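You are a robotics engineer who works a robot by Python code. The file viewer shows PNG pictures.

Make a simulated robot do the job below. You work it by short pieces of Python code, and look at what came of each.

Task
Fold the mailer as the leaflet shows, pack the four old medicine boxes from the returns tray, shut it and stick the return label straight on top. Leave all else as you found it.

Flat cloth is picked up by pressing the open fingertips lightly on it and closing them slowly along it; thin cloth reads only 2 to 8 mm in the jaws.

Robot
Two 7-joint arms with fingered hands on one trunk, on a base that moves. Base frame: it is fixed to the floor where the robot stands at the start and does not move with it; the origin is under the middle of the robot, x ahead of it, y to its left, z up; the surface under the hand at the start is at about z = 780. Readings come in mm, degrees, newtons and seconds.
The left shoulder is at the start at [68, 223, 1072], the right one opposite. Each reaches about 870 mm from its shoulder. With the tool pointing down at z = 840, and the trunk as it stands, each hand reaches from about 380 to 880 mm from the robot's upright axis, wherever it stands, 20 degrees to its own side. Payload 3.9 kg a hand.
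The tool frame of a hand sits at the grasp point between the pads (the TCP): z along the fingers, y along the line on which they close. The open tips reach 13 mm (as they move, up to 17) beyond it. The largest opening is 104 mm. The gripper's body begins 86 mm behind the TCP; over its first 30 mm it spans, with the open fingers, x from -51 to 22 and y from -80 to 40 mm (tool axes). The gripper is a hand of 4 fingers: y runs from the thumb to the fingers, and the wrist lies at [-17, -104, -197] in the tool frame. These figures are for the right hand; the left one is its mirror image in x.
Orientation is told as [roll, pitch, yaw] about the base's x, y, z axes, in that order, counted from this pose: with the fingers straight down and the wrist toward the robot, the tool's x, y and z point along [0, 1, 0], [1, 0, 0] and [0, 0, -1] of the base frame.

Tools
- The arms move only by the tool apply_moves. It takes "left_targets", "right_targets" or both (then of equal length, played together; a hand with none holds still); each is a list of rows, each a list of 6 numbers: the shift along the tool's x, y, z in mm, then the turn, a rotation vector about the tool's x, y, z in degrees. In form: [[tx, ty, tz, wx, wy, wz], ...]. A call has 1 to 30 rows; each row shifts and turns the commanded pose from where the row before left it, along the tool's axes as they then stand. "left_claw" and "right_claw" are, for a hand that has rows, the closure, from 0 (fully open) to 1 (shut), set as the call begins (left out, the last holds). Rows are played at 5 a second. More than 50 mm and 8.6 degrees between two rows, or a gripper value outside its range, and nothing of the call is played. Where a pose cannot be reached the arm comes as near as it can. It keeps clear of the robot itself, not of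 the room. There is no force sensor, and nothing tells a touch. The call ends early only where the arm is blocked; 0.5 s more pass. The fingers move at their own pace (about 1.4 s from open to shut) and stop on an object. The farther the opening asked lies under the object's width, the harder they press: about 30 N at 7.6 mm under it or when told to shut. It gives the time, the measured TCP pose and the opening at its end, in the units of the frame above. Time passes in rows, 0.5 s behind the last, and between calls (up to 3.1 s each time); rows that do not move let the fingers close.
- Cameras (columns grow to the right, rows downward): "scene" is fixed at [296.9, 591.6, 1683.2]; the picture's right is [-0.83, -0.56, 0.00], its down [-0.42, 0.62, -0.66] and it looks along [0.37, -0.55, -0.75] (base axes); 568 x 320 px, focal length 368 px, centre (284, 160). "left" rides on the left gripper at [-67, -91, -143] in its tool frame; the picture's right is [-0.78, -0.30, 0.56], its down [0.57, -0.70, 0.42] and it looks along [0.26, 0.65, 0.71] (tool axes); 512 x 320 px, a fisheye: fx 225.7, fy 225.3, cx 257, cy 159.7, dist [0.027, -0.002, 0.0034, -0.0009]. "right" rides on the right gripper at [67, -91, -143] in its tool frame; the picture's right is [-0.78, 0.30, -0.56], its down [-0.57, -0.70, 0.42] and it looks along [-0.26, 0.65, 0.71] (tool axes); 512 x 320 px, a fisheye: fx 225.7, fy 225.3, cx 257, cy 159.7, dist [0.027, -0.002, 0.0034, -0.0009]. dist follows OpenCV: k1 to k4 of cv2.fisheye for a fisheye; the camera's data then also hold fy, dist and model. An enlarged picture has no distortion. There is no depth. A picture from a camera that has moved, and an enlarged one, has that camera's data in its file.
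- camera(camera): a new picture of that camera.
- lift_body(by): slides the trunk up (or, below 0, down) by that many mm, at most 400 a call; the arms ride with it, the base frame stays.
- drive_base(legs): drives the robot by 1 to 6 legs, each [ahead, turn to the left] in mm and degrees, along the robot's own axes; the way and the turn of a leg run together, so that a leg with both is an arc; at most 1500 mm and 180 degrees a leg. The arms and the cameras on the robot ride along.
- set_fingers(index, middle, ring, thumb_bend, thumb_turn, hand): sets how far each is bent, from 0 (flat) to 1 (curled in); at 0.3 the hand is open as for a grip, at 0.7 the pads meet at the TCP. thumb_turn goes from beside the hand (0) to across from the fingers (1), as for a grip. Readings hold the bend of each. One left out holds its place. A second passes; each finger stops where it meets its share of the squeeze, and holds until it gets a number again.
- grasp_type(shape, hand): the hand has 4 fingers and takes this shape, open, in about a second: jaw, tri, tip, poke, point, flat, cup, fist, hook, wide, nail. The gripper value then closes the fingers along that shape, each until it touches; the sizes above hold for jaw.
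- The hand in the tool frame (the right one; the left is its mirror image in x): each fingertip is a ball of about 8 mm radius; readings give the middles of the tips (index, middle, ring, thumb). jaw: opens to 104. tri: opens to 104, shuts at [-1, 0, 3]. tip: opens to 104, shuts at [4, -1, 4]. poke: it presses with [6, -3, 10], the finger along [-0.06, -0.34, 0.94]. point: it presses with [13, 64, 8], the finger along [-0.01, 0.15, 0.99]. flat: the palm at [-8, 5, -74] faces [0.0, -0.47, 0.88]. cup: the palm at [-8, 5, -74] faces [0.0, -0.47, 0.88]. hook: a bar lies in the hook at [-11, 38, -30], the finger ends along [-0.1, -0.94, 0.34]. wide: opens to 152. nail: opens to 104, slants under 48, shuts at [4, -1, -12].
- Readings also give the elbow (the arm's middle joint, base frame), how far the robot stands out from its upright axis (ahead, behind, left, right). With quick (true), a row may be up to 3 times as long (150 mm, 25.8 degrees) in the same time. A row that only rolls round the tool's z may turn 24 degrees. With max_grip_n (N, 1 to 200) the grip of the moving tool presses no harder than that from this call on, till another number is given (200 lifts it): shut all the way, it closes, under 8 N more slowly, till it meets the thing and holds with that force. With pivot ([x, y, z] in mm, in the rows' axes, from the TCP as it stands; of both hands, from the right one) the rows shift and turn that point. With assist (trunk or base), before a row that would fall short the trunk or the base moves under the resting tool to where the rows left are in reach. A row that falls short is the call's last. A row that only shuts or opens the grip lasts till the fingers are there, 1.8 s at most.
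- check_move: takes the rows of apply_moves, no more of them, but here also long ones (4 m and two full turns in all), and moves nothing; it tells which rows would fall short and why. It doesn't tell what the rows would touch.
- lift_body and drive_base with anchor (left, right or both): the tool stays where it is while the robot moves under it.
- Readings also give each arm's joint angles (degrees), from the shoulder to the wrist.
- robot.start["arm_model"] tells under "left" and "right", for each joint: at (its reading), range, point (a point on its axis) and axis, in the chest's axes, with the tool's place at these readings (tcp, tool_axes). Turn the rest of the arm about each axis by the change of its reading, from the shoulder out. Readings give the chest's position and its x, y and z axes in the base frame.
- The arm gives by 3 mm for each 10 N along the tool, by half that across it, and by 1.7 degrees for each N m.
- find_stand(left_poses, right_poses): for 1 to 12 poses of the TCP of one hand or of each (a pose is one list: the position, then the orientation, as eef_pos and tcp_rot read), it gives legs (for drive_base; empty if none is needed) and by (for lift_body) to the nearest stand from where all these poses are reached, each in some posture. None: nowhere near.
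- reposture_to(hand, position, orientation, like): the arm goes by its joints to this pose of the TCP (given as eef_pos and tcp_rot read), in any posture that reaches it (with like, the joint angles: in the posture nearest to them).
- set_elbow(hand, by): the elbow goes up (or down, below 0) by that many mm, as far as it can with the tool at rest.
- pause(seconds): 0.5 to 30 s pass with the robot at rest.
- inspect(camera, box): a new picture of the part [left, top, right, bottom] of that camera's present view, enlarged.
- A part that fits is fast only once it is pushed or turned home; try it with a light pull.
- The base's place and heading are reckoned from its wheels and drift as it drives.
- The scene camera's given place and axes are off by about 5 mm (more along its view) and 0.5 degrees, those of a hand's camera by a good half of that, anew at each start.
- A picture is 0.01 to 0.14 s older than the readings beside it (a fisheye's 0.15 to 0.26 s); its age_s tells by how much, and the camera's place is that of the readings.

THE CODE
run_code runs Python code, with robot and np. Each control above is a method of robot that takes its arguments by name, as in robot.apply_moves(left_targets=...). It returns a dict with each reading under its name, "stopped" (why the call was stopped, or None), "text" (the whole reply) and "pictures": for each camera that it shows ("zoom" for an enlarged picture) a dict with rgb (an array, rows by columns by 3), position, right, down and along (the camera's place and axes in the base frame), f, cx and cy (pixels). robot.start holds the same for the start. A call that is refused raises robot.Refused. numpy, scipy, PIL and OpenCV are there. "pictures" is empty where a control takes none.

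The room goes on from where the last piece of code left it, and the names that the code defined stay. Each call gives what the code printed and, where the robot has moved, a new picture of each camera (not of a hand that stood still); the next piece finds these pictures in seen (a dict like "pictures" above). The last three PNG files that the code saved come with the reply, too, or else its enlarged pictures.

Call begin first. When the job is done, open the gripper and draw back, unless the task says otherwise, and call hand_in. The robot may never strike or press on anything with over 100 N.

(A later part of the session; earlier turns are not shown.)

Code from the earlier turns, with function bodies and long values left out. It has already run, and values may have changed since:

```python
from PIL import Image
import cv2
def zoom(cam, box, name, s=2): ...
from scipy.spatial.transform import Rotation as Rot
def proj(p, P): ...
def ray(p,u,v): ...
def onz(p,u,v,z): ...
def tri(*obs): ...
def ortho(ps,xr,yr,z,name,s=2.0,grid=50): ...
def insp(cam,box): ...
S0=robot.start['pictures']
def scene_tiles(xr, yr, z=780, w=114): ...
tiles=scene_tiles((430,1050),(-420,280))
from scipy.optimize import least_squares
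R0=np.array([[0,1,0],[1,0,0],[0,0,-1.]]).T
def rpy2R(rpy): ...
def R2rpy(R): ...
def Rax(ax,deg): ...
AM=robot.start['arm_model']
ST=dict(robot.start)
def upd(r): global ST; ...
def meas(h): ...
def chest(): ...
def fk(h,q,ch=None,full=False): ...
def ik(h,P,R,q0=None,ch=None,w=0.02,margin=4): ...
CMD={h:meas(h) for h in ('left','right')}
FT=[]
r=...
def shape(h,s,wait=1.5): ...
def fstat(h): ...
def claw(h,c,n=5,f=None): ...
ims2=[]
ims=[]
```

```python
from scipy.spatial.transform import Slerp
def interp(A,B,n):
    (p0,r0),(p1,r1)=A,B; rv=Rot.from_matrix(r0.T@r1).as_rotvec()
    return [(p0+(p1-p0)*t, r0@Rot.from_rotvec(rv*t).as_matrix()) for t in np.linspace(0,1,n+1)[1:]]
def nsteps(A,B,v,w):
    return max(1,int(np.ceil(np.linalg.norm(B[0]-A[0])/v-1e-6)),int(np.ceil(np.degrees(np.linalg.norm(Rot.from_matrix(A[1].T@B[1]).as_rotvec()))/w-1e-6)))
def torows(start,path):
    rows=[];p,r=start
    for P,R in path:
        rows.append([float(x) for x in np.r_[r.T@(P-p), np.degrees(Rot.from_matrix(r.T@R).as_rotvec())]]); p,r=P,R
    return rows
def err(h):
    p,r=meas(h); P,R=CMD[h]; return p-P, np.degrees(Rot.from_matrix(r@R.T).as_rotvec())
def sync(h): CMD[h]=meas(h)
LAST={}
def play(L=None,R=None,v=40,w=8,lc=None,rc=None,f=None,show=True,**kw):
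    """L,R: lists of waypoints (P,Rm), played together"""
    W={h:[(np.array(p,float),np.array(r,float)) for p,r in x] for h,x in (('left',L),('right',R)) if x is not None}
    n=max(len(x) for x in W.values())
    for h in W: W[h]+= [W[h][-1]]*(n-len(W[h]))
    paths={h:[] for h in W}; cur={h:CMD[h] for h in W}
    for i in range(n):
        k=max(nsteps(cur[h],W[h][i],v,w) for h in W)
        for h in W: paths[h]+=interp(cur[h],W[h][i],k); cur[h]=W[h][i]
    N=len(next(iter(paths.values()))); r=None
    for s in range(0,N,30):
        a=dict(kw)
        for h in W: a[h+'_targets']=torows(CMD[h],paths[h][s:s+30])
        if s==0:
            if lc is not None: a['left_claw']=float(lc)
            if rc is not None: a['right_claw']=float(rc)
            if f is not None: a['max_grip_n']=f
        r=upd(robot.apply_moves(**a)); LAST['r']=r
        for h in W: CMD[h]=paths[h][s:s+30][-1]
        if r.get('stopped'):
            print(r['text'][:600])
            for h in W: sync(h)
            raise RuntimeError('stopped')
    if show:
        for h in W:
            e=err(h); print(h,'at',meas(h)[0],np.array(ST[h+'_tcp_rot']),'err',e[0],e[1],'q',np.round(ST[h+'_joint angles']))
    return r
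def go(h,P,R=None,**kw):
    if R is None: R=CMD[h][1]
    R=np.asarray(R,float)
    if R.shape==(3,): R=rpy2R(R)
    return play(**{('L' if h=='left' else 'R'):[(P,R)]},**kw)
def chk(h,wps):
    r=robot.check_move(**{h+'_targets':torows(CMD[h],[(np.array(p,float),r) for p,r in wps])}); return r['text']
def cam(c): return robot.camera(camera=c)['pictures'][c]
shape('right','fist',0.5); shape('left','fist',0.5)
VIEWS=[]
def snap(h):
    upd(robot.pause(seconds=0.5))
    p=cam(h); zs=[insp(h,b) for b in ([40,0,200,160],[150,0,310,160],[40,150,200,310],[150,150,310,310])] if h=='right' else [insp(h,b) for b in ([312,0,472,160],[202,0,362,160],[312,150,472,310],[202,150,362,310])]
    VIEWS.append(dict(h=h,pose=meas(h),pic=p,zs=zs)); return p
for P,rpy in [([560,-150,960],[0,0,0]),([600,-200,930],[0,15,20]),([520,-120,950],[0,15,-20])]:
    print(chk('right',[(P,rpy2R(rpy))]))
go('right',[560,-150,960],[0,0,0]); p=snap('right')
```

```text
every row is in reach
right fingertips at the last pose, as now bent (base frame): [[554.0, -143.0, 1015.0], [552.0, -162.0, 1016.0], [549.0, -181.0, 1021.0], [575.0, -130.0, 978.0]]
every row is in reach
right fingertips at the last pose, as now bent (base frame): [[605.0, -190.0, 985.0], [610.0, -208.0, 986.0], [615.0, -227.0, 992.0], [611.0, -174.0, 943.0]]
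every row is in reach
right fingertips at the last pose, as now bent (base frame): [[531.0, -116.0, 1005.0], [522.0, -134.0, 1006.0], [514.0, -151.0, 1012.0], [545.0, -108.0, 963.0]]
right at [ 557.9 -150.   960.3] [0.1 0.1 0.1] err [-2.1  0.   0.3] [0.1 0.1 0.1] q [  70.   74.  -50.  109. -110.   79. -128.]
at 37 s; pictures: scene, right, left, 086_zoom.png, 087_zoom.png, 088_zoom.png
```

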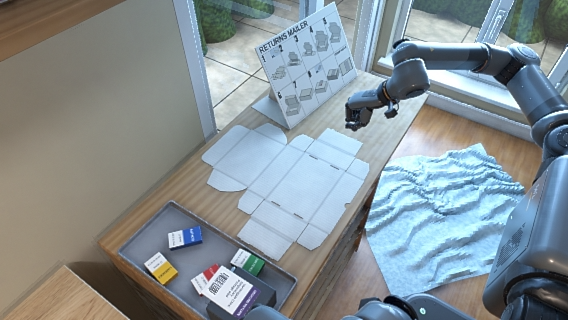

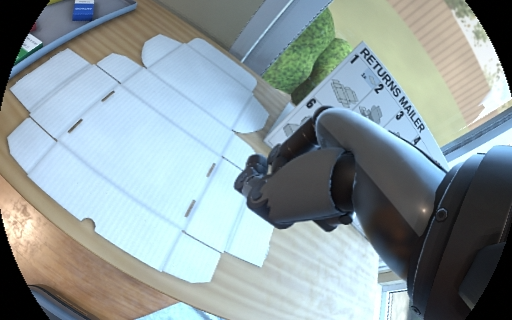

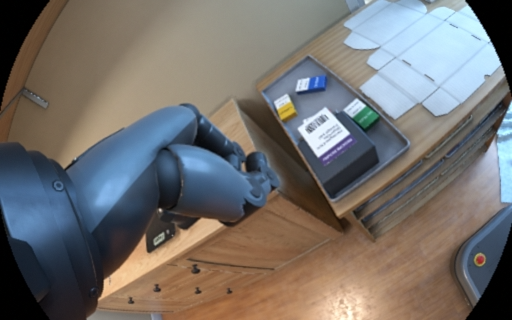

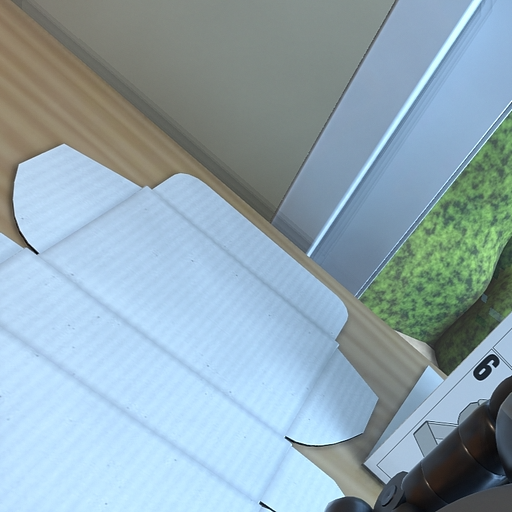

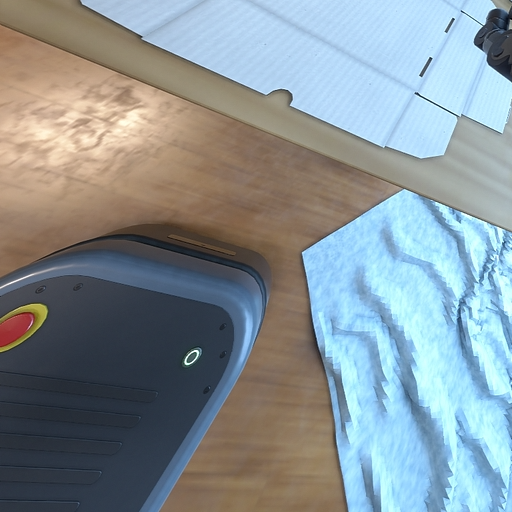

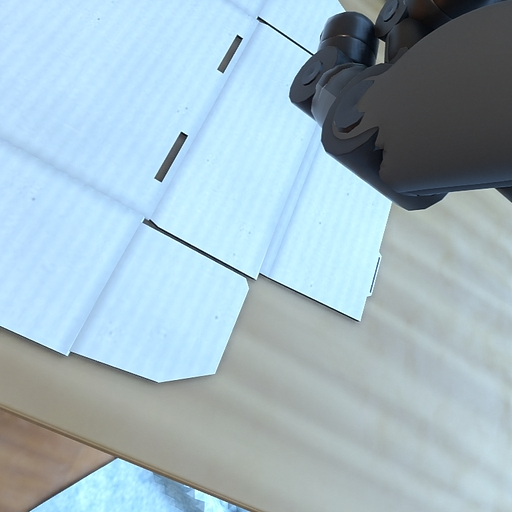

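```python
def look(c,P,px=85,pic=None):
    pic=pic or cam(c)
    u,v=proj(pic,np.array(P,float)); H,W=pic['rgb'].shape[:2]
    hw=px/2; hh=hw if c!='scene' else hw*320/568
    u=np.clip(u,hw,W-hw); v=np.clip(v,hh,H-hh)
    return insp(c,[round(u-hw),round(v-hh),round(u+hw),round(v+hh)])
LM=np.array([[665,88.5,782],[587,88,782],[667,-131.5,782],[589,-132.5,782],[490,-23,782],[702,163,782],[549,163,782],[704,-206,782],[552,-207,782],[770,88,782],[772,-128,782],[914,86,782],[915,-124,782]],float)
CAL=[]
def snapcal(h):
    if h!='scene': upd(robot.pause(seconds=0.5))
    p=cam(h); zs={}
    for i,X in enumerate(LM):
        u,v=proj(p,X)
        if not(25<u<p['rgb'].shape[1]-25 and 15<v<305): continue
        if h=='right' and u>235 and 100<v<240: continue
        if h=='left' and u<280 and 100<v<240: continue
        zs[i]=look(h,X,px=95 if h=='scene' else 80,pic=p)
    CAL.append(dict(h=h,pose=None if h=='scene' else meas(h),pic=p,zs=zs)); print(h,list(zs))
snapcal('scene')
snapcal('right')
for P,rpy in [([640,-160,920],[0,10,25]),([540,-200,920],[0,15,-15]),([660,-60,930],[-15,20,-10])]:
    t=chk('right',[(P,rpy2R(rpy))]); print(t[:60])
    if t.startswith('every'):
        go('right',P,rpy); snapcal('right')
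go('right',[520,-250,960],[0,0,0])
for P,rpy in [([520,250,1020],[0,0,0]),([560,130,950],[0,0,0])]:
    print(chk('left',[(P,rpy2R(rpy))]))
Image.fromarray(cam('scene')['rgb']).save('a.png')
```

```text
scene [0, 1, 2, 3, 4, 5, 6, 7, 8, 9, 10, 11, 12]
right [0, 1, 2, 3, 4, 5, 8, 9, 10, 11, 12]
every row is in reach
right fingertips at the last pose, as 
right at [ 635.5 -159.3  919.3] [ 0.3  9.9 24.8] err [-4.5  0.7 -0.7] [ 0.3  0.  -0.3] q [  69.   60.  -53.   79.  -98.   72. -173.]
right [0, 1, 2, 3, 4, 5, 6, 8, 9, 11]
every row is in reach
right fingertips at the last pose, as 
right at [ 537.4 -201.9  919.4] [  0.2  14.4 -15.3] err [-2.6 -1.9 -0.6] [ 0.  -0.6 -0.4] q [  66.   76.  -53.  104. -104.   85. -122.]
right [0, 1, 2, 3, 4, 5, 8, 9, 10]
every row is in reach
right fingertips at the last pose, as 
right at [658.4 -60.2 930.9] [-15.2  19.9 -10.4] err [-1.6 -0.2  0.9] [-0.2 -0.1 -0.3] q [  90.   30.  -64.   49. -115.   96. -142.]
right [0, 1, 2, 3, 4, 5, 8, 9, 12]
right at [ 516.  -249.   961.6] [-0.3 -0.2 -0.6] err [-4.   1.   1.6] [-0.3 -0.2 -0.6] q [  59.   98.  -45.  118.  -98.   65. -137.]
every row is in reach
left fingertips at the last pose, as now bent (base frame): [[515.0, 242.0, 1077.0], [513.0, 261.0, 1078.0], [510.0, 280.0, 1083.0], [536.0, 229.0, 1040.0]]
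every row is in reach
left fingertips at the last pose, as now bent (base frame): [[555.0, 122.0, 1007.0], [553.0, 141.0, 1008.0], [550.0, 160.0, 1013.0], [576.0, 109.0, 970.0]]
at 45 s; pictures: scene, right, a.png
```

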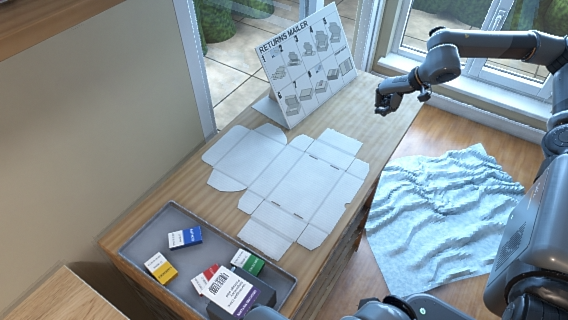

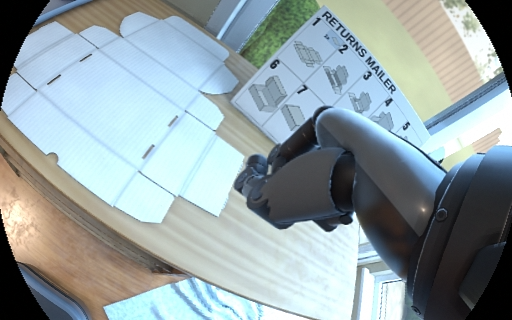

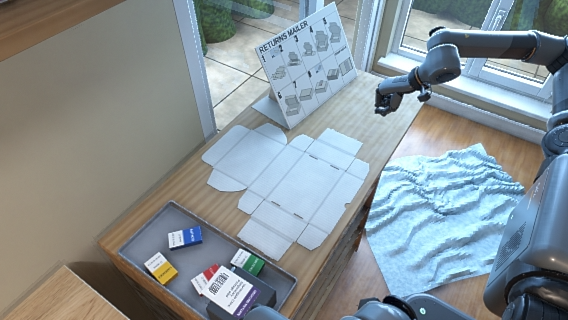

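```python
play(R=[CMD['right']]*5)
go('left',[520,250,1020],[0,0,0]); snapcal('left')
for P,rpy in [([560,110,940],[0,0,0]),([640,120,920],[0,10,-25]),([540,160,920],[0,15,15]),([660,30,930],[15,20,10])]:
    t=chk('left',[(P,rpy2R(rpy))]); print(t[:60])
    if t.startswith('every'):
        go('left',P,rpy); snapcal('left')
go('left',[540,160,970],[0,0,0])
play(L=[CMD['left']]*5)
Image.fromarray(cam('scene')['rgb']).save('a.png')
```

```text
right at [ 515.4 -250.4  961.3] [-0.2 -0.2 -0.6] err [-4.6 -0.4  1.3] [-0.2 -0.2 -0.6] q [  59.   98.  -45.  118.  -98.   65. -137.]
left at [ 519.6  250.8 1024.5] [0.1 0.1 0. ] err [-0.4  0.8  4.5] [ 0.1  0.1 -0. ] q [ -7. 130.  22. 129.  97. -50.  57.]
left [0, 1, 2, 3, 4, 5, 6, 7, 9, 10, 11, 12]
every row is in reach
left fingertips at the last pose, as n
left at [561.  110.3 940.7] [0.1 0.2 0.1] err [1.  0.3 0.7] [0.1 0.2 0.1] q [-62. 147.  68. 120.  73. -55.  84.]
left [0, 1, 2, 3, 4, 6, 7, 10, 11, 12]
left hand would fall short: row 1 (row 1: joint 1, 2 at its 
every row is in reach
left fingertips at the last pose, as n
left at [540.1 161.3 921.9] [ 0.  15.1 14.9] err [0.1 1.3 1.9] [-0.   0.1 -0.1] q [-60. 146.  65. 115.  93. -62.  81.]
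left [0, 1, 2, 3, 4, 6, 7, 9, 10, 11]
left hand would fall short: row 1 (row 1: joint 1, 2 at its 
left at [540.6 160.3 971.4] [-0.1  0.  -0.1] err [0.6 0.3 1.4] [-0.1  0.  -0.1] q [-49. 137.  59. 126.  79. -54.  76.]
left at [539.9 161.6 972. ] [-0.1  0.1 -0.1] err [-0.1  1.6  2. ] [-0.1  0.1 -0.1] q [-49. 137.  59. 126.  80. -54.  76.]
at 56 s; pictures: scene, left, a.png
```

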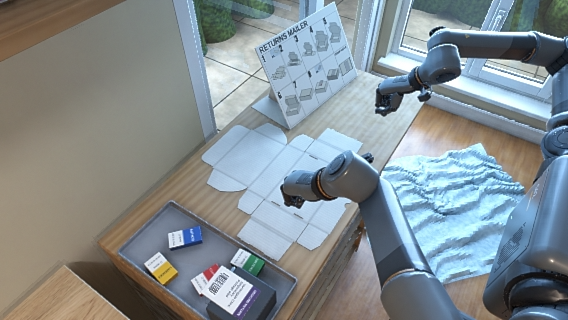

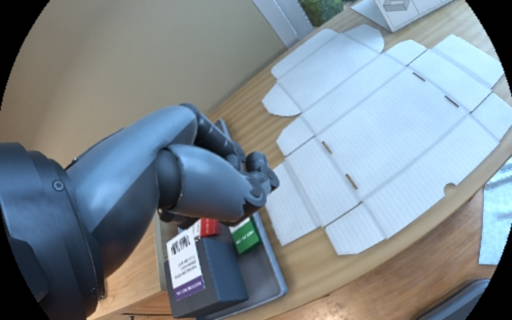

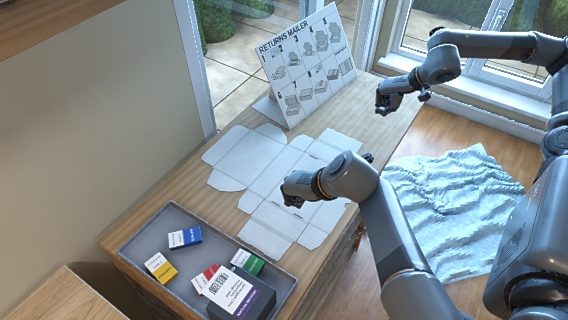

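```python
def patch(p,X,half=22,s=4,z=None):
    xs=X[0]+np.arange(half*s,-half*s-1,-1)/s; ys=X[1]+np.arange(half*s,-half*s-1,-1)/s
    A,B=np.meshgrid(xs,ys,indexing='ij'); P=np.stack([A,B,np.full_like(A,X[2])],-1)
    uv=np.nan_to_num(proj(p,P),nan=-10).astype(np.float32)
    return cv2.remap(p['rgb'],uv[...,0],uv[...,1],cv2.INTER_CUBIC)
rows=[]
for c in CAL:
    rows.append(np.hstack([cv2.resize(patch(c['zs'][i],LM[i]),(110,110),interpolation=cv2.INTER_AREA) if i in c['zs'] else np.zeros((110,110,3),np.uint8) for i in range(len(LM))]))
Image.fromarray(np.vstack(rows)).save('a.png')
print({k:v for k,v in CAL[1]['zs'][0].items() if k!='rgb'})
Image.fromarray(np.hstack([CAL[3]['zs'][8]['rgb'],CAL[3]['zs'][4]['rgb'],CAL[3]['zs'][3]['rgb']])).save('b.png')
```

```text
{'position': array([ 466.9,  -84.2, 1101.9]), 'right': array([ 0.3, -0.8,  0.6]), 'down': array([-0.7, -0.6, -0.4]), 'along': array([ 0.6, -0.3, -0.7]), 'f': 756.5, 'cx': 923.7, 'cy': 539.3, 'age_s': 0.25}
at 56 s; pictures: a.png, b.png
```

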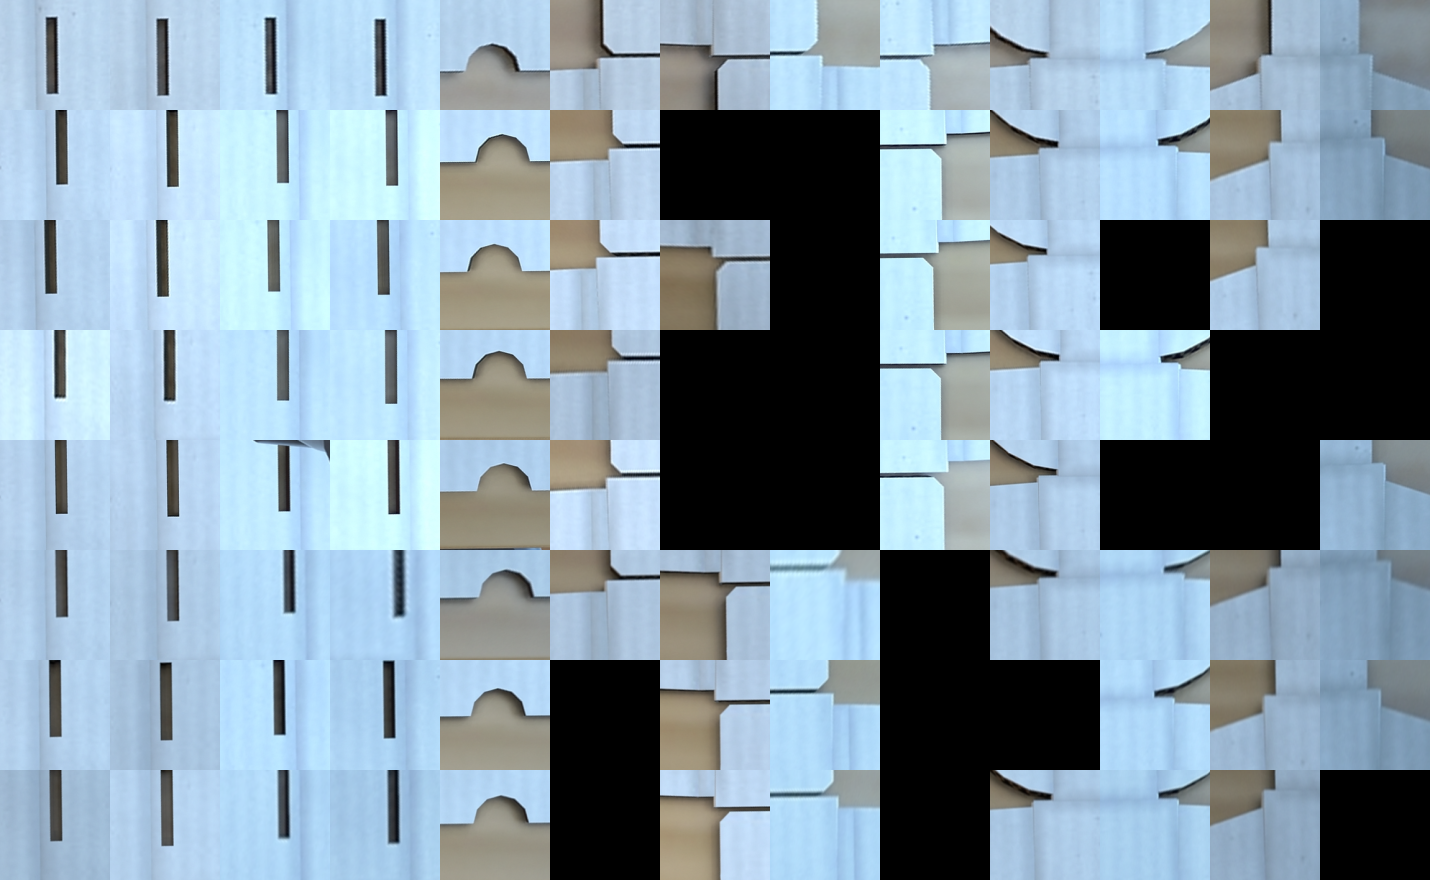

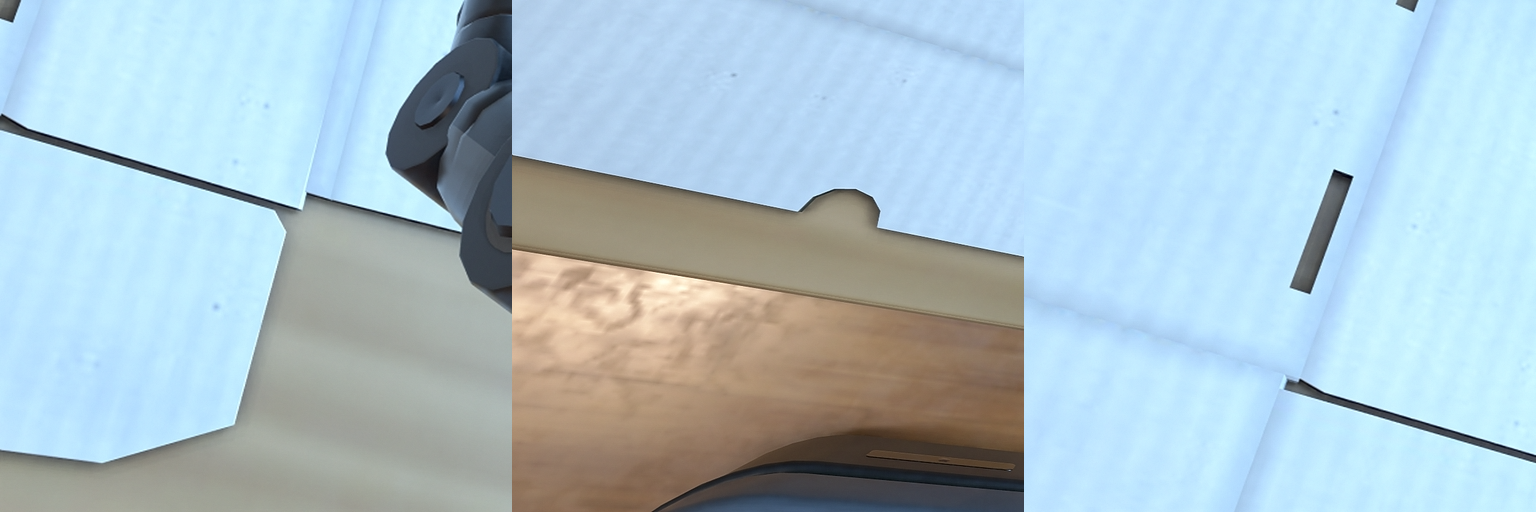

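```python
def cardmask(im):
    b=im[...,2].astype(np.float32); w=np.percentile(b,80)
    return np.clip((b/w-0.62)/0.22,0,1).astype(np.float32)
def reg(ref,im,s=4):
    r=cv2.matchTemplate(cv2.GaussianBlur(im,(0,0),1.5),cv2.GaussianBlur(ref,(0,0),1.5),cv2.TM_CCOEFF_NORMED)
    _,mx,_,(x,y)=cv2.minMaxLoc(r)
    if not(0<x<r.shape[1]-1 and 0<y<r.shape[0]-1): return None,mx
    dx=0.5*(r[y,x-1]-r[y,x+1])/(r[y,x-1]-2*r[y,x]+r[y,x+1]); dy=0.5*(r[y-1,x]-r[y+1,x])/(r[y-1,x]-2*r[y,x]+r[y+1,x])
    return np.array([-(y+dy-(r.shape[0]-1)/2)/s,-(x+dx-(r.shape[1]-1)/2)/s,0]),mx
OBS=[]
for i,X in enumerate(LM):
    refc=[k for k in (1,6,7,0) if i in CAL[k]['zs']][0]
    Xr=X+np.array([4,-1,0]) if refc else X
    ref=cardmask(patch(CAL[refc]['zs'][i],Xr,half=20 if i<5 else 15))
    for k,c in enumerate(CAL):
        if i not in c['zs'] or (k==4 and i==2): continue
        d,mx=reg(ref,cardmask(patch(c['zs'][i],Xr,half=30 if i<5 else 25)))
        if d is not None and mx>0.8: OBS.append((k,i,proj(c['zs'][i],Xr+d),mx))
print(len(OBS))
def corr_pic(p,c,x):
    A=np.array([p['right'],p['down'],p['along']],float).T
    q=dict(p); q['position']=np.asarray(p['position'],float)+A@x[:3]; A2=A@Rot.from_rotvec(np.radians(x[3:6])).as_matrix()
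    q['right'],q['down'],q['along']=A2.T; return q
names=['scene','right','left']
def resid(x,ret=False):
    out=[]; L_=x[18:18+39].reshape(-1,3); pv=x[57:].reshape(-1,6)
    for k,i,uv,mx in OBS:
        c=CAL[k]; j=names.index(c['h']); p=corr_pic(c['zs'][i],c['h'],x[6*j:6*j+6]+(pv[k] if j else 0))
        o,d=ray(p,*uv); e=np.cross(L_[i]-o,d); out.append(e/(0.4 if j==0 else 0.25))
    if ret: return np.array(out)
    pri=np.r_[x[:3]/[5,5,8],x[3:6]/0.5,x[6:9]/3,x[9:12]/0.3,x[12:15]/3,x[15:18]/0.3,(pv/[.3,.3,.3,.07,.07,.07]).ravel(),(L_[1:4,2]-L_[0,2])/0.1]
    return np.r_[np.concatenate(out),pri]
x0=np.r_[np.zeros(18),LM.ravel(),np.zeros(6*len(CAL))]
s=least_squares(resid,x0,loss='soft_l1')
np.set_printoptions(precision=2)
print(s.x[:18].reshape(3,6)); print(s.x[18:57].reshape(-1,3)); print(s.x[57:].reshape(-1,6))
e=np.linalg.norm(resid(s.x,True),axis=1); print(np.percentile(e,[50,90,100]))
cov=np.linalg.inv(s.jac.T@s.jac); print(np.sqrt(np.diag(cov))[:57].reshape(-1,3)[:12])
```

```text
82
[[-1.81 -1.95  7.82  0.15 -0.05  0.1 ]
 [-1.37  0.85 -0.3  -0.15 -0.18  0.16]
 [ 2.32 -0.17  1.41 -0.07 -0.03  0.32]]
[[ 666.7    88.37  784.18]
 [ 589.33   88.07  784.19]
 [ 667.67 -129.95  784.16]
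 [ 590.64 -130.88  784.19]
 [ 492.62  -22.09  784.46]
 [ 703.75  162.38  784.15]
 [ 553.17  159.84  784.14]
 [ 704.45 -204.22  784.54]
 [ 553.69 -204.73  784.06]
 [ 771.03   87.49  783.88]
 [ 771.97 -126.97  783.65]
 [ 913.46   85.07  783.98]
 [ 913.28 -123.15  783.81]]
[[-0.   -0.    0.    0.   -0.    0.  ]
 [ 0.08 -0.81 -0.16  0.08  0.01  0.05]
 [ 0.36  0.22  0.   -0.12  0.1   0.03]
 [-0.3   0.05  0.06  0.11 -0.06 -0.39]
 [-0.12  0.07  0.07 -0.12 -0.03  0.01]
 [ 0.11  0.19 -0.08 -0.04  0.04  0.14]
 [-0.24 -0.36 -0.21  0.15 -0.08 -0.1 ]
 [ 0.11  0.07  0.52 -0.04  0.02  0.01]]
[0.32 0.68 1.21]
[[2.71 2.72 3.61]
 [0.14 0.13 0.13]
 [1.25 1.05 1.48]
 [0.13 0.11 0.13]
 [1.38 1.07 1.48]
 [0.14 0.1  0.13]
 [1.06 0.92 1.45]
 [1.   0.92 1.45]
 [1.09 0.92 1.46]
 [0.99 0.91 1.45]
 [0.96 0.9  1.41]
 [1.15 1.03 1.55]]
at 56 s; pictures: none, as the robot has not moved
```

```python
CORR={n:s.x[6*j:6*j+6].copy() for j,n in enumerate(names)}
_insp=insp; _cam=cam
def insp(c,box): return corr_pic(_insp(c,box),c,CORR[c])
def cam(c): return corr_pic(_cam(c),c,CORR[c])
S0={k:corr_pic(v,k,CORR[k]) for k,v in robot.start['pictures'].items()}
tiles_c=[corr_pic(t,'scene',CORR['scene']) for t in tiles]
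ZT=784.1
sc=[corr_pic(z,'scene',CORR['scene']) for z in CAL[0]['zs'].values()]
o=ortho(tiles_c+sc,(470,780),(-290,250),ZT,"a.png",s=2.8,grid=20)
o=ortho(tiles_c+sc,(690,1000),(-290,250),ZT,"b.png",s=2.8,grid=20)
z=look('left',[553,200,784],px=50); Image.fromarray(cv2.resize(z['rgb'],None,fx=2,fy=2,interpolation=cv2.INTER_CUBIC)).save('c.png'); print(z['position'])
ZL=z
```

```text
[ 448.34   92.27 1112.37]
at 56 s; pictures: a.png, b.png, c.png
```

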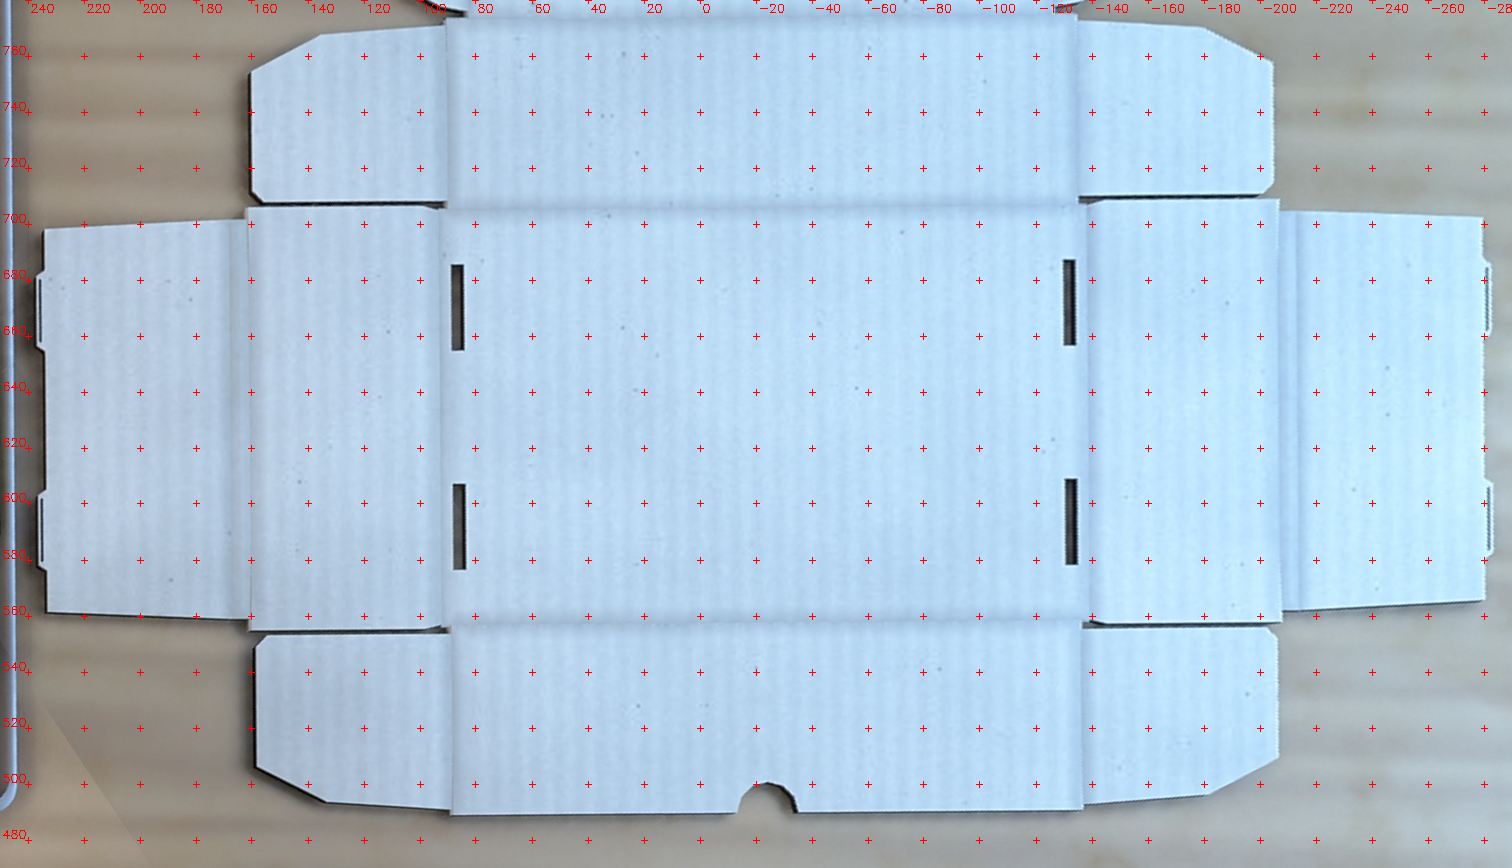

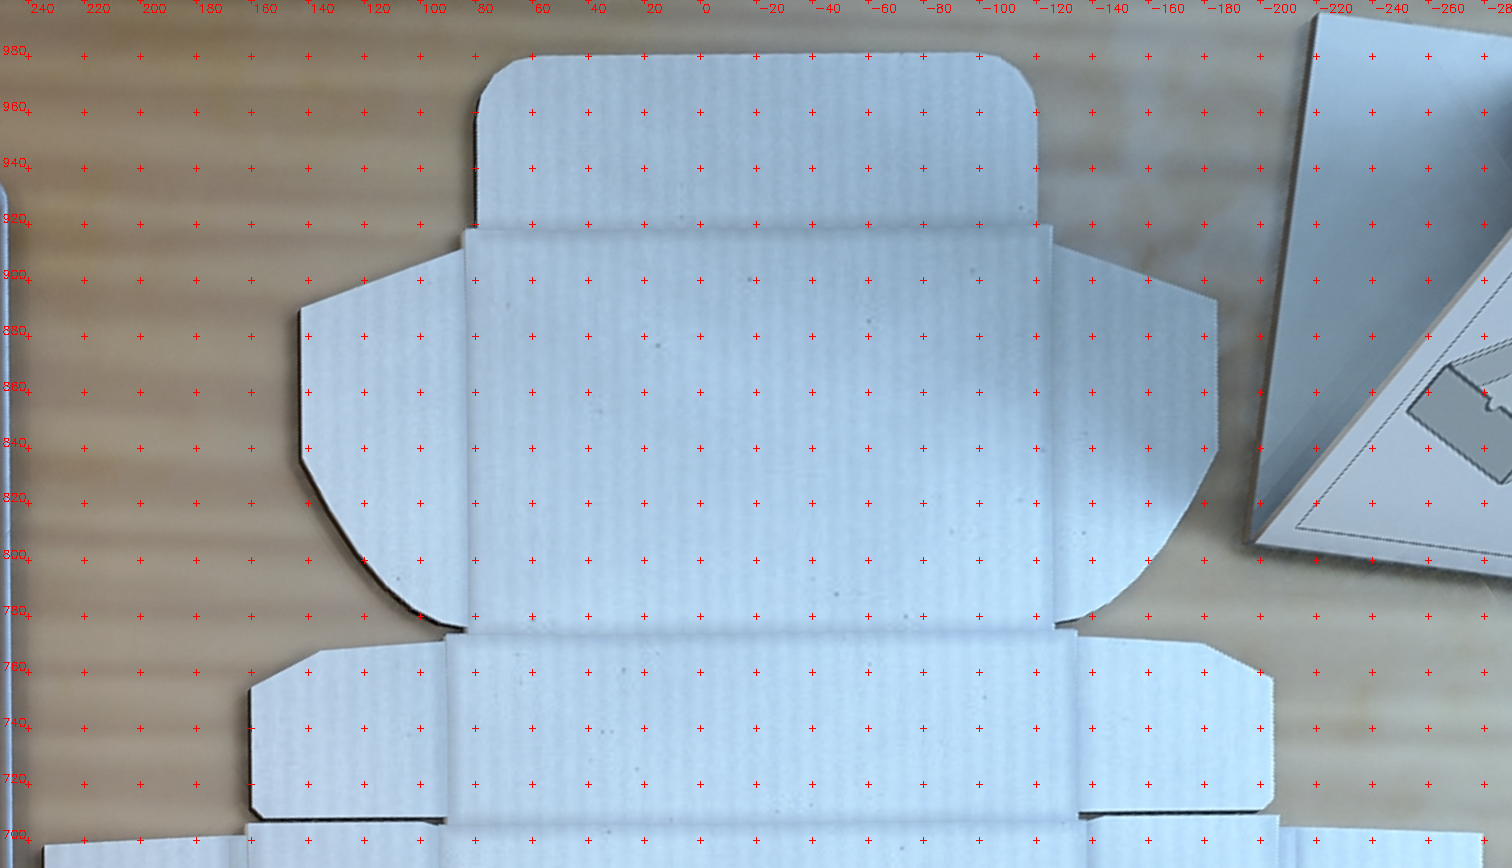

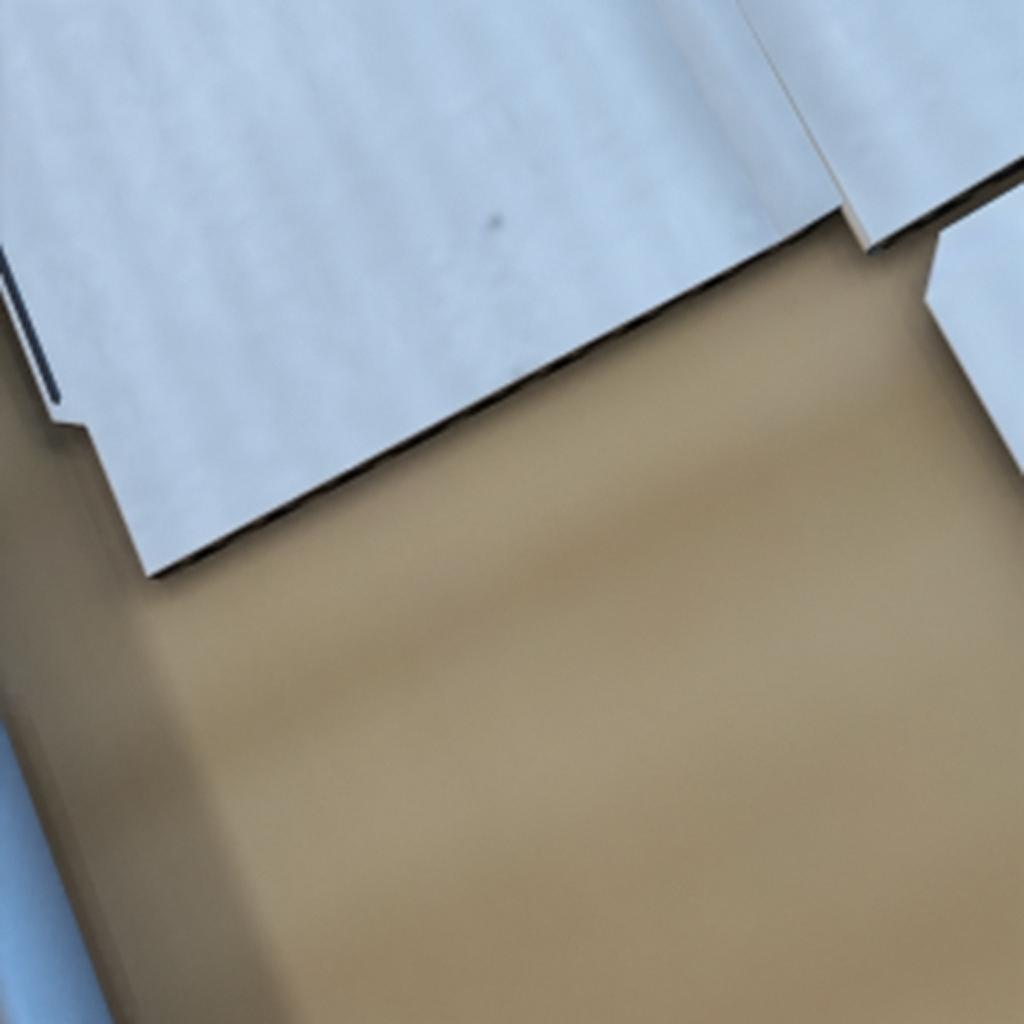

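```python
np.set_printoptions(precision=1)
def fastarm(h):
    m=AM[h]; pts=np.array(m['point'],float); ax=np.array(m['axis'],float); ax/=np.linalg.norm(ax,axis=1)[:,None]
    K=np.array([[[0,-a[2],a[1]],[a[2],0,-a[0]],[-a[1],a[0],0]] for a in ax]); 
    return pts,ax,K,K@K,np.array(m['at'],float),np.array(m['tcp'],float),np.array(m['tool_axes'],float).T,np.array(m['range'],float)
FA={h:fastarm(h) for h in ('left','right')}
def fkj(h,q,cp):
    pts,ax,K,K2,at,tcp,T,rg=FA[h]; a=np.radians(q-at); R=np.eye(3); t=np.array(cp,float); P=np.zeros((7,3)); A=np.zeros((7,3))
    Rs=np.eye(3)+np.sin(a)[:,None,None]*K+(1-np.cos(a))[:,None,None]*K2
    for i in range(7):
        P[i]=R@pts[i]+t; A[i]=R@ax[i]; t=R@(pts[i]-Rs[i]@pts[i])+t; R=R@Rs[i]
    p=R@tcp+t
    J=np.vstack([np.cross(A,p-P).T,A.T*200])*np.pi/180
    return p,R@T,P,J
def rotvec(M):
    v=np.array([M[2,1]-M[1,2],M[0,2]-M[2,0],M[1,0]-M[0,1]])/2; s_=np.linalg.norm(v); a=np.arctan2(s_,(np.trace(M)-1)/2)
    return v*(a/s_) if s_>1e-8 else v
def ik2(h,P,R,q0,cp=None,center=0.0,it=60,margin=3):
    cp=chest()[0] if cp is None else cp; rg=FA[h][7]; q=np.array(q0,float); mid=rg.mean(1); half=(rg[:,1]-rg[:,0])/2
    for k in range(it):
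        p,r,pts,J=fkj(h,q,cp); e=np.r_[P-p,200*rotvec(R@r.T)]
        if np.linalg.norm(e)<0.3 and (center==0 or k>it-15): break
        Ji=J.T@np.linalg.inv(J@J.T+0.02*np.eye(6)); dq=Ji@e
        if center and k<it-15:
            g=-center*half*((q-mid)/half)**3; dq+=g-Ji@(J@g)
        m=np.abs(dq).max()
        if m>15: dq*=15/m
        q=np.clip(q+dq,rg[:,0]+margin,rg[:,1]-margin)
    p,r,pts,J=fkj(h,q,cp); e=np.linalg.norm(np.r_[P-p,200*rotvec(R@r.T)])
    return q,e,pts,np.min(half-np.abs(q-mid))
def postures(h,P,R,cp=None,n=24,show=True):
    rg=FA[h][7]; rng=np.random.default_rng(1); out=[]
    for _ in range(n):
        q,e,pts,mg=ik2(h,np.array(P,float),R,rng.uniform(rg[:,0],rg[:,1])*0.8,cp,center=0.3,it=80)
        if e<1 and not any(np.abs(q-o[0]).max()<20 for o in out): out.append((q,mg,pts[3]))
    out.sort(key=lambda o:-o[1])
    if show:
        for o in out[:5]: print('  ',np.round(o[0]),'margin %.0f'%o[1],'elbow',np.round(o[2]))
    return out
for dz in (0,120,240):
    cp=np.array([0,0,1072+dz])
    for h,P,rpy in [('left',[620,60,800],[0,0,-30]),('right',[620,-100,800],[0,0,30]),('right',[500,-30,800],[0,0,0]),('right',[630,-270,800],[0,0,90]),('right',[740,-200,800],[0,0,90])]:
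        print(dz,h,P,rpy); postures(h,P,rpy2R(rpy),cp,n=12)
```

```text
0 left [620, 60, 800] [0, 0, -30]
   [ 51.  47. -56. 105.  47. -61.  36.] margin 39 elbow [300. 384. 971.]
0 right [620, -100, 800] [0, 0, 30]
   [ 48.  53. -54. 107.  51. -59.  33.] margin 37 elbow [ 283. -408.  977.]
   [  31.   22.   -8.   90. -145.   80.  169.] margin 3 elbow [ 255. -309.  859.]
0 right [500, -30, 800] [0, 0, 0]
   [ 41.  40. -60. 125.  20. -94.  77.] margin 19 elbow [ 276. -365.  913.]
0 right [630, -270, 800] [0, 0, 90]
   [ 64.  57. -72.  48. -50.  78.  83.] margin 37 elbow [ 307. -406. 1039.]
   [ 49.  48. -28.  69.  95. -90. -70.] margin 25 elbow [ 295. -395.  978.]
   [ 94.   2. 127.  69. 106. 102.  36.] margin 13 elbow [ 376. -164. 1078.]
0 right [740, -200, 800] [0, 0, 90]
120 left [620, 60, 800] [0, 0, -30]
   [ 37.  35. -53.  92.  34. -54.  29.] margin 52 elbow [ 267.  349. 1011.]
   [  26.   15.  -13.   80. -151.   65.  166.] margin 6 elbow [230. 277. 952.]
120 right [620, -100, 800] [0, 0, 30]
   [ 35.  40. -51.  95.  37. -53.  25.] margin 49 elbow [ 255. -373. 1017.]
   [  24.   19.  -12.   80. -146.   64.  163.] margin 9 elbow [ 223. -301.  954.]
120 right [500, -30, 800] [0, 0, 0]
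   [ 13.  18. -48. 109.  -9. -81.  55.] margin 34 elbow [ 156. -286.  921.]
120 right [630, -270, 800] [0, 0, 90]
   [ 45.  37. -26.  54.  85. -85. -83.] margin 30 elbow [ 299. -354. 1053.]
   [ 56.  44. -69.  30. -52.  75.  72.] margin 28 elbow [ 318. -361. 1095.]
   [ 77.   3. 122.  53. 117.  94.  39.] margin 21 elbow [ 365. -200. 1115.]
120 right [740, -200, 800] [0, 0, 90]
240 left [620, 60, 800] [0, 0, -30]
   [ 31.  23. -52.  71.  27. -41.  21.] margin 46 elbow [ 246.  296. 1088.]
   [  26.   13.  -18.   59. -147.   45.  160.] margin 12 elbow [ 230.  265. 1070.]
240 right [620, -100, 800] [0, 0, 30]
   [ 29.  27. -49.  74.  31. -40.  16.] margin 50 elbow [ 237. -319. 1090.]
   [  25.   18.  -19.   60. -140.   44.  157.] margin 15 elbow [ 226. -291. 1073.]
240 right [500, -30, 800] [0, 0, 0]
   [  9.  14. -50.  89. -16. -62.  61.] margin 37 elbow [ 134. -271. 1032.]
240 right [630, -270, 800] [0, 0, 90]
240 right [740, -200, 800] [0, 0, 90]
at 56 s; pictures: none, as the robot has not moved
```

```python
r=upd(robot.lift_body(by=120)); print(r['text'])
sync('left'); sync('right')
o=ortho([S0['scene']],(-200,600),(-700,400),0,None,s=0.7,grid=100)
pr=cam('right'); o2=ortho([pr],(-200,600),(-700,400),0,None,s=0.7,grid=100)
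Image.fromarray(np.hstack([o,o2])).save('a.png')
for h,P in (('left',[520,260,1060]),('right',[520,-260,1060])):
    print(h); postures(h,P,rpy2R([0,0,-20 if h=='left' else 20]),n=10)
```

```text
time: 57.8
left_eef_pos: [539.4, 159.8, 1090.8]
left_tcp_rot: [-0.1, 0.1, -0.1]
left_gripper_width: 0.2
left_shape: fist
left_bend: [0.99, 1.0, 1.0, 0.84, 0.84]
left_fingertips: [[-8.2, -5.2, -54.1], [11.0, -7.7, -55.9], [30.2, -10.2, -61.2], [-20.8, 15.9, -17.5]]
left_joint angles: [-49.2, 136.8, 59.5, 125.9, 79.8, -54.0, 76.0]
left_elbow: [187.9, 418.8, 1356.7]
right_eef_pos: [516.7, -250.1, 1080.5]
right_tcp_rot: [-0.2, -0.2, -0.6]
right_gripper_width: 0.2
right_shape: fist
right_bend: [0.99, 1.0, 1.0, 0.85, 0.84]
right_fingertips: [[8.6, -4.1, -55.2], [-10.9, -6.7, -56.0], [-30.4, -10.5, -61.5], [21.2, 15.6, -18.1]]
right_joint angles: [60.0, 98.2, -46.2, 117.4, -97.7, 65.6, -137.7]
right_elbow: [157.2, -494.7, 1266.7]
trunk travel left (down, up): [-645.0, 295.0]
robot x, y, heading: [0.5, -1.0, 0.1]
stands out: [584.0, 235.0, 497.0, 568.0]
chest position: [0.9, -1.1, 1188.3]
chest axes: [[1.0, 0.0, -0.0006], [0.0, 1.0, 0.0001], [0.0006, -0.0001, 1.0]]
left
   [ 24.  94. -15. 132.  80. -60.  33.] margin 12 elbow [ 135.  505. 1220.]
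right
   [ 25.  94. -16. 132.  80. -60.  33.] margin 12 elbow [ 136. -507. 1220.]
at 58 s; pictures: scene, right, left, a.png
```

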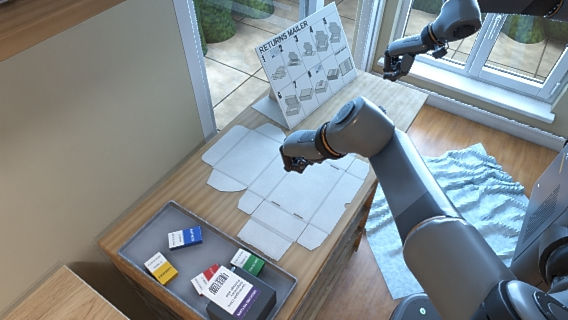

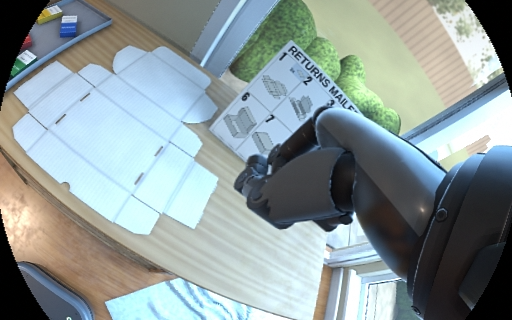

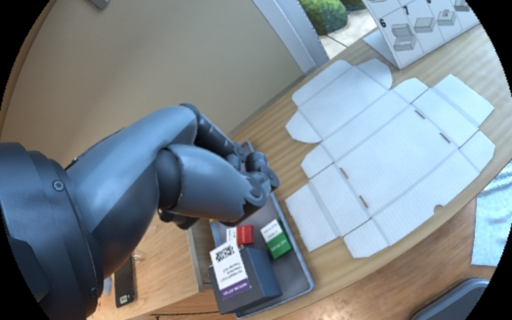

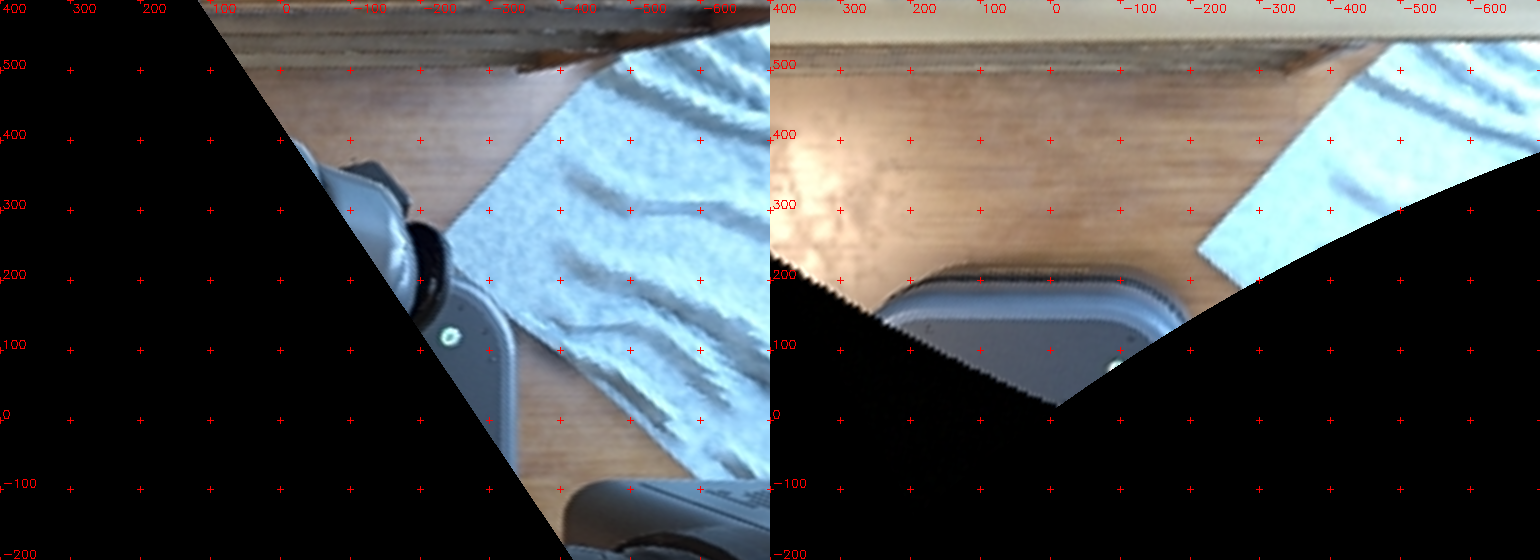

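```python
def jpath(h,q1):
    q0=np.array(ST[h+'_joint angles'])
    for t in np.linspace(0,1,7):
        p,r,pts,_=fkj(h,q0+(np.array(q1)-q0)*t,chest()[0]); print('  tcp',np.round(p),'wrist',np.round(pts[5]),'elbow',np.round(pts[3]))
def repost(h,P,R,like):
    R=np.asarray(R,float); rpy=R2rpy(R) if R.shape==(3,3) else R
    r=upd(robot.reposture_to(hand=h,position=[float(x) for x in P],orientation=[float(x) for x in rpy],like=[float(x) for x in like])); sync(h)
    print(h,ST[h+'_eef_pos'],ST[h+'_tcp_rot'],ST[h+'_joint angles'],ST[h+'_elbow'])
QG=np.array([37,35,-53,92,34,-54,29.])
tg={}
for h,P,rpy in (('left',[520,230,1000],[0,0,-20]),('right',[520,-230,1000],[0,0,20])):
    q,e,pts,mg=ik2(h,np.array(P,float),rpy2R(rpy),QG); print(h,q,e,mg); jpath(h,q); tg[h]=(P,rpy,q)
```

```text
left [ 18.7  75.1 -17.6 133.4  60.3 -68.5  34.8] 0.027932994319836334 10.598560193716168
  tcp [ 540.  159. 1090.] wrist [ 436.  176. 1287.] elbow [ 190.  419. 1358.]
  tcp [ 546.  253. 1112.] wrist [ 430.  247. 1302.] elbow [ 146.  451. 1347.]
  tcp [ 537.  322. 1112.] wrist [ 418.  305. 1300.] elbow [ 111.  478. 1316.]
  tcp [ 525.  355. 1091.] wrist [ 409.  342. 1281.] elbow [  93.  499. 1272.]
  tcp [ 520.  349. 1058.] wrist [ 409.  352. 1251.] elbow [  95.  510. 1220.]
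  tcp [ 520.  305. 1024.] wrist [ 417.  332. 1220.] elbow [ 117.  508. 1168.]
  tcp [ 520.  230. 1000.] wrist [ 428.  282. 1197.] elbow [ 156.  493. 1123.]
right [ 19.1  74.7 -18.  133.5  59.9 -68.9  35.1] 0.024947161330168135 10.533980733430013
  tcp [ 516. -252. 1080.] wrist [ 411. -267. 1276.] elbow [ 156. -496. 1267.]
  tcp [ 493.  -93. 1147.] wrist [ 400. -247. 1280.] elbow [ 168. -497. 1247.]
  tcp [ 506.  -48. 1269.] wrist [ 398. -242. 1284.] elbow [ 175. -497. 1225.]
  tcp [ 571. -108. 1328.] wrist [ 404. -250. 1282.] elbow [ 178. -498. 1200.]
  tcp [ 629. -195. 1264.] wrist [ 416. -263. 1266.] elbow [ 176. -498. 1174.]
  tcp [ 615. -240. 1124.] wrist [ 426. -275. 1236.] elbow [ 169. -497. 1148.]
  tcp [ 520. -230. 1000.] wrist [ 428. -282. 1197.] elbow [ 158. -495. 1122.]
at 58 s; pictures: none, as the robot has not moved
```

```python
for h in ('left','right'):
    try: repost(h,tg[h][0],tg[h][1],tg[h][2])
    except robot.Refused as e: print(h,'refused',e)
```

```text
left [520.6, 230.0, 999.7] [0.1, 0.2, -19.8] [19.1, 74.6, -18.3, 133.2, 59.9, -68.7, 35.0] [156.1, 497.1, 1122.4]
right [520.6, -229.9, 999.7] [0.3, 0.1, 19.8] [18.5, 73.9, -17.8, 133.2, 59.4, -69.1, 34.8] [156.2, -490.4, 1119.2]
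at 64 s; pictures: scene, right, left
```

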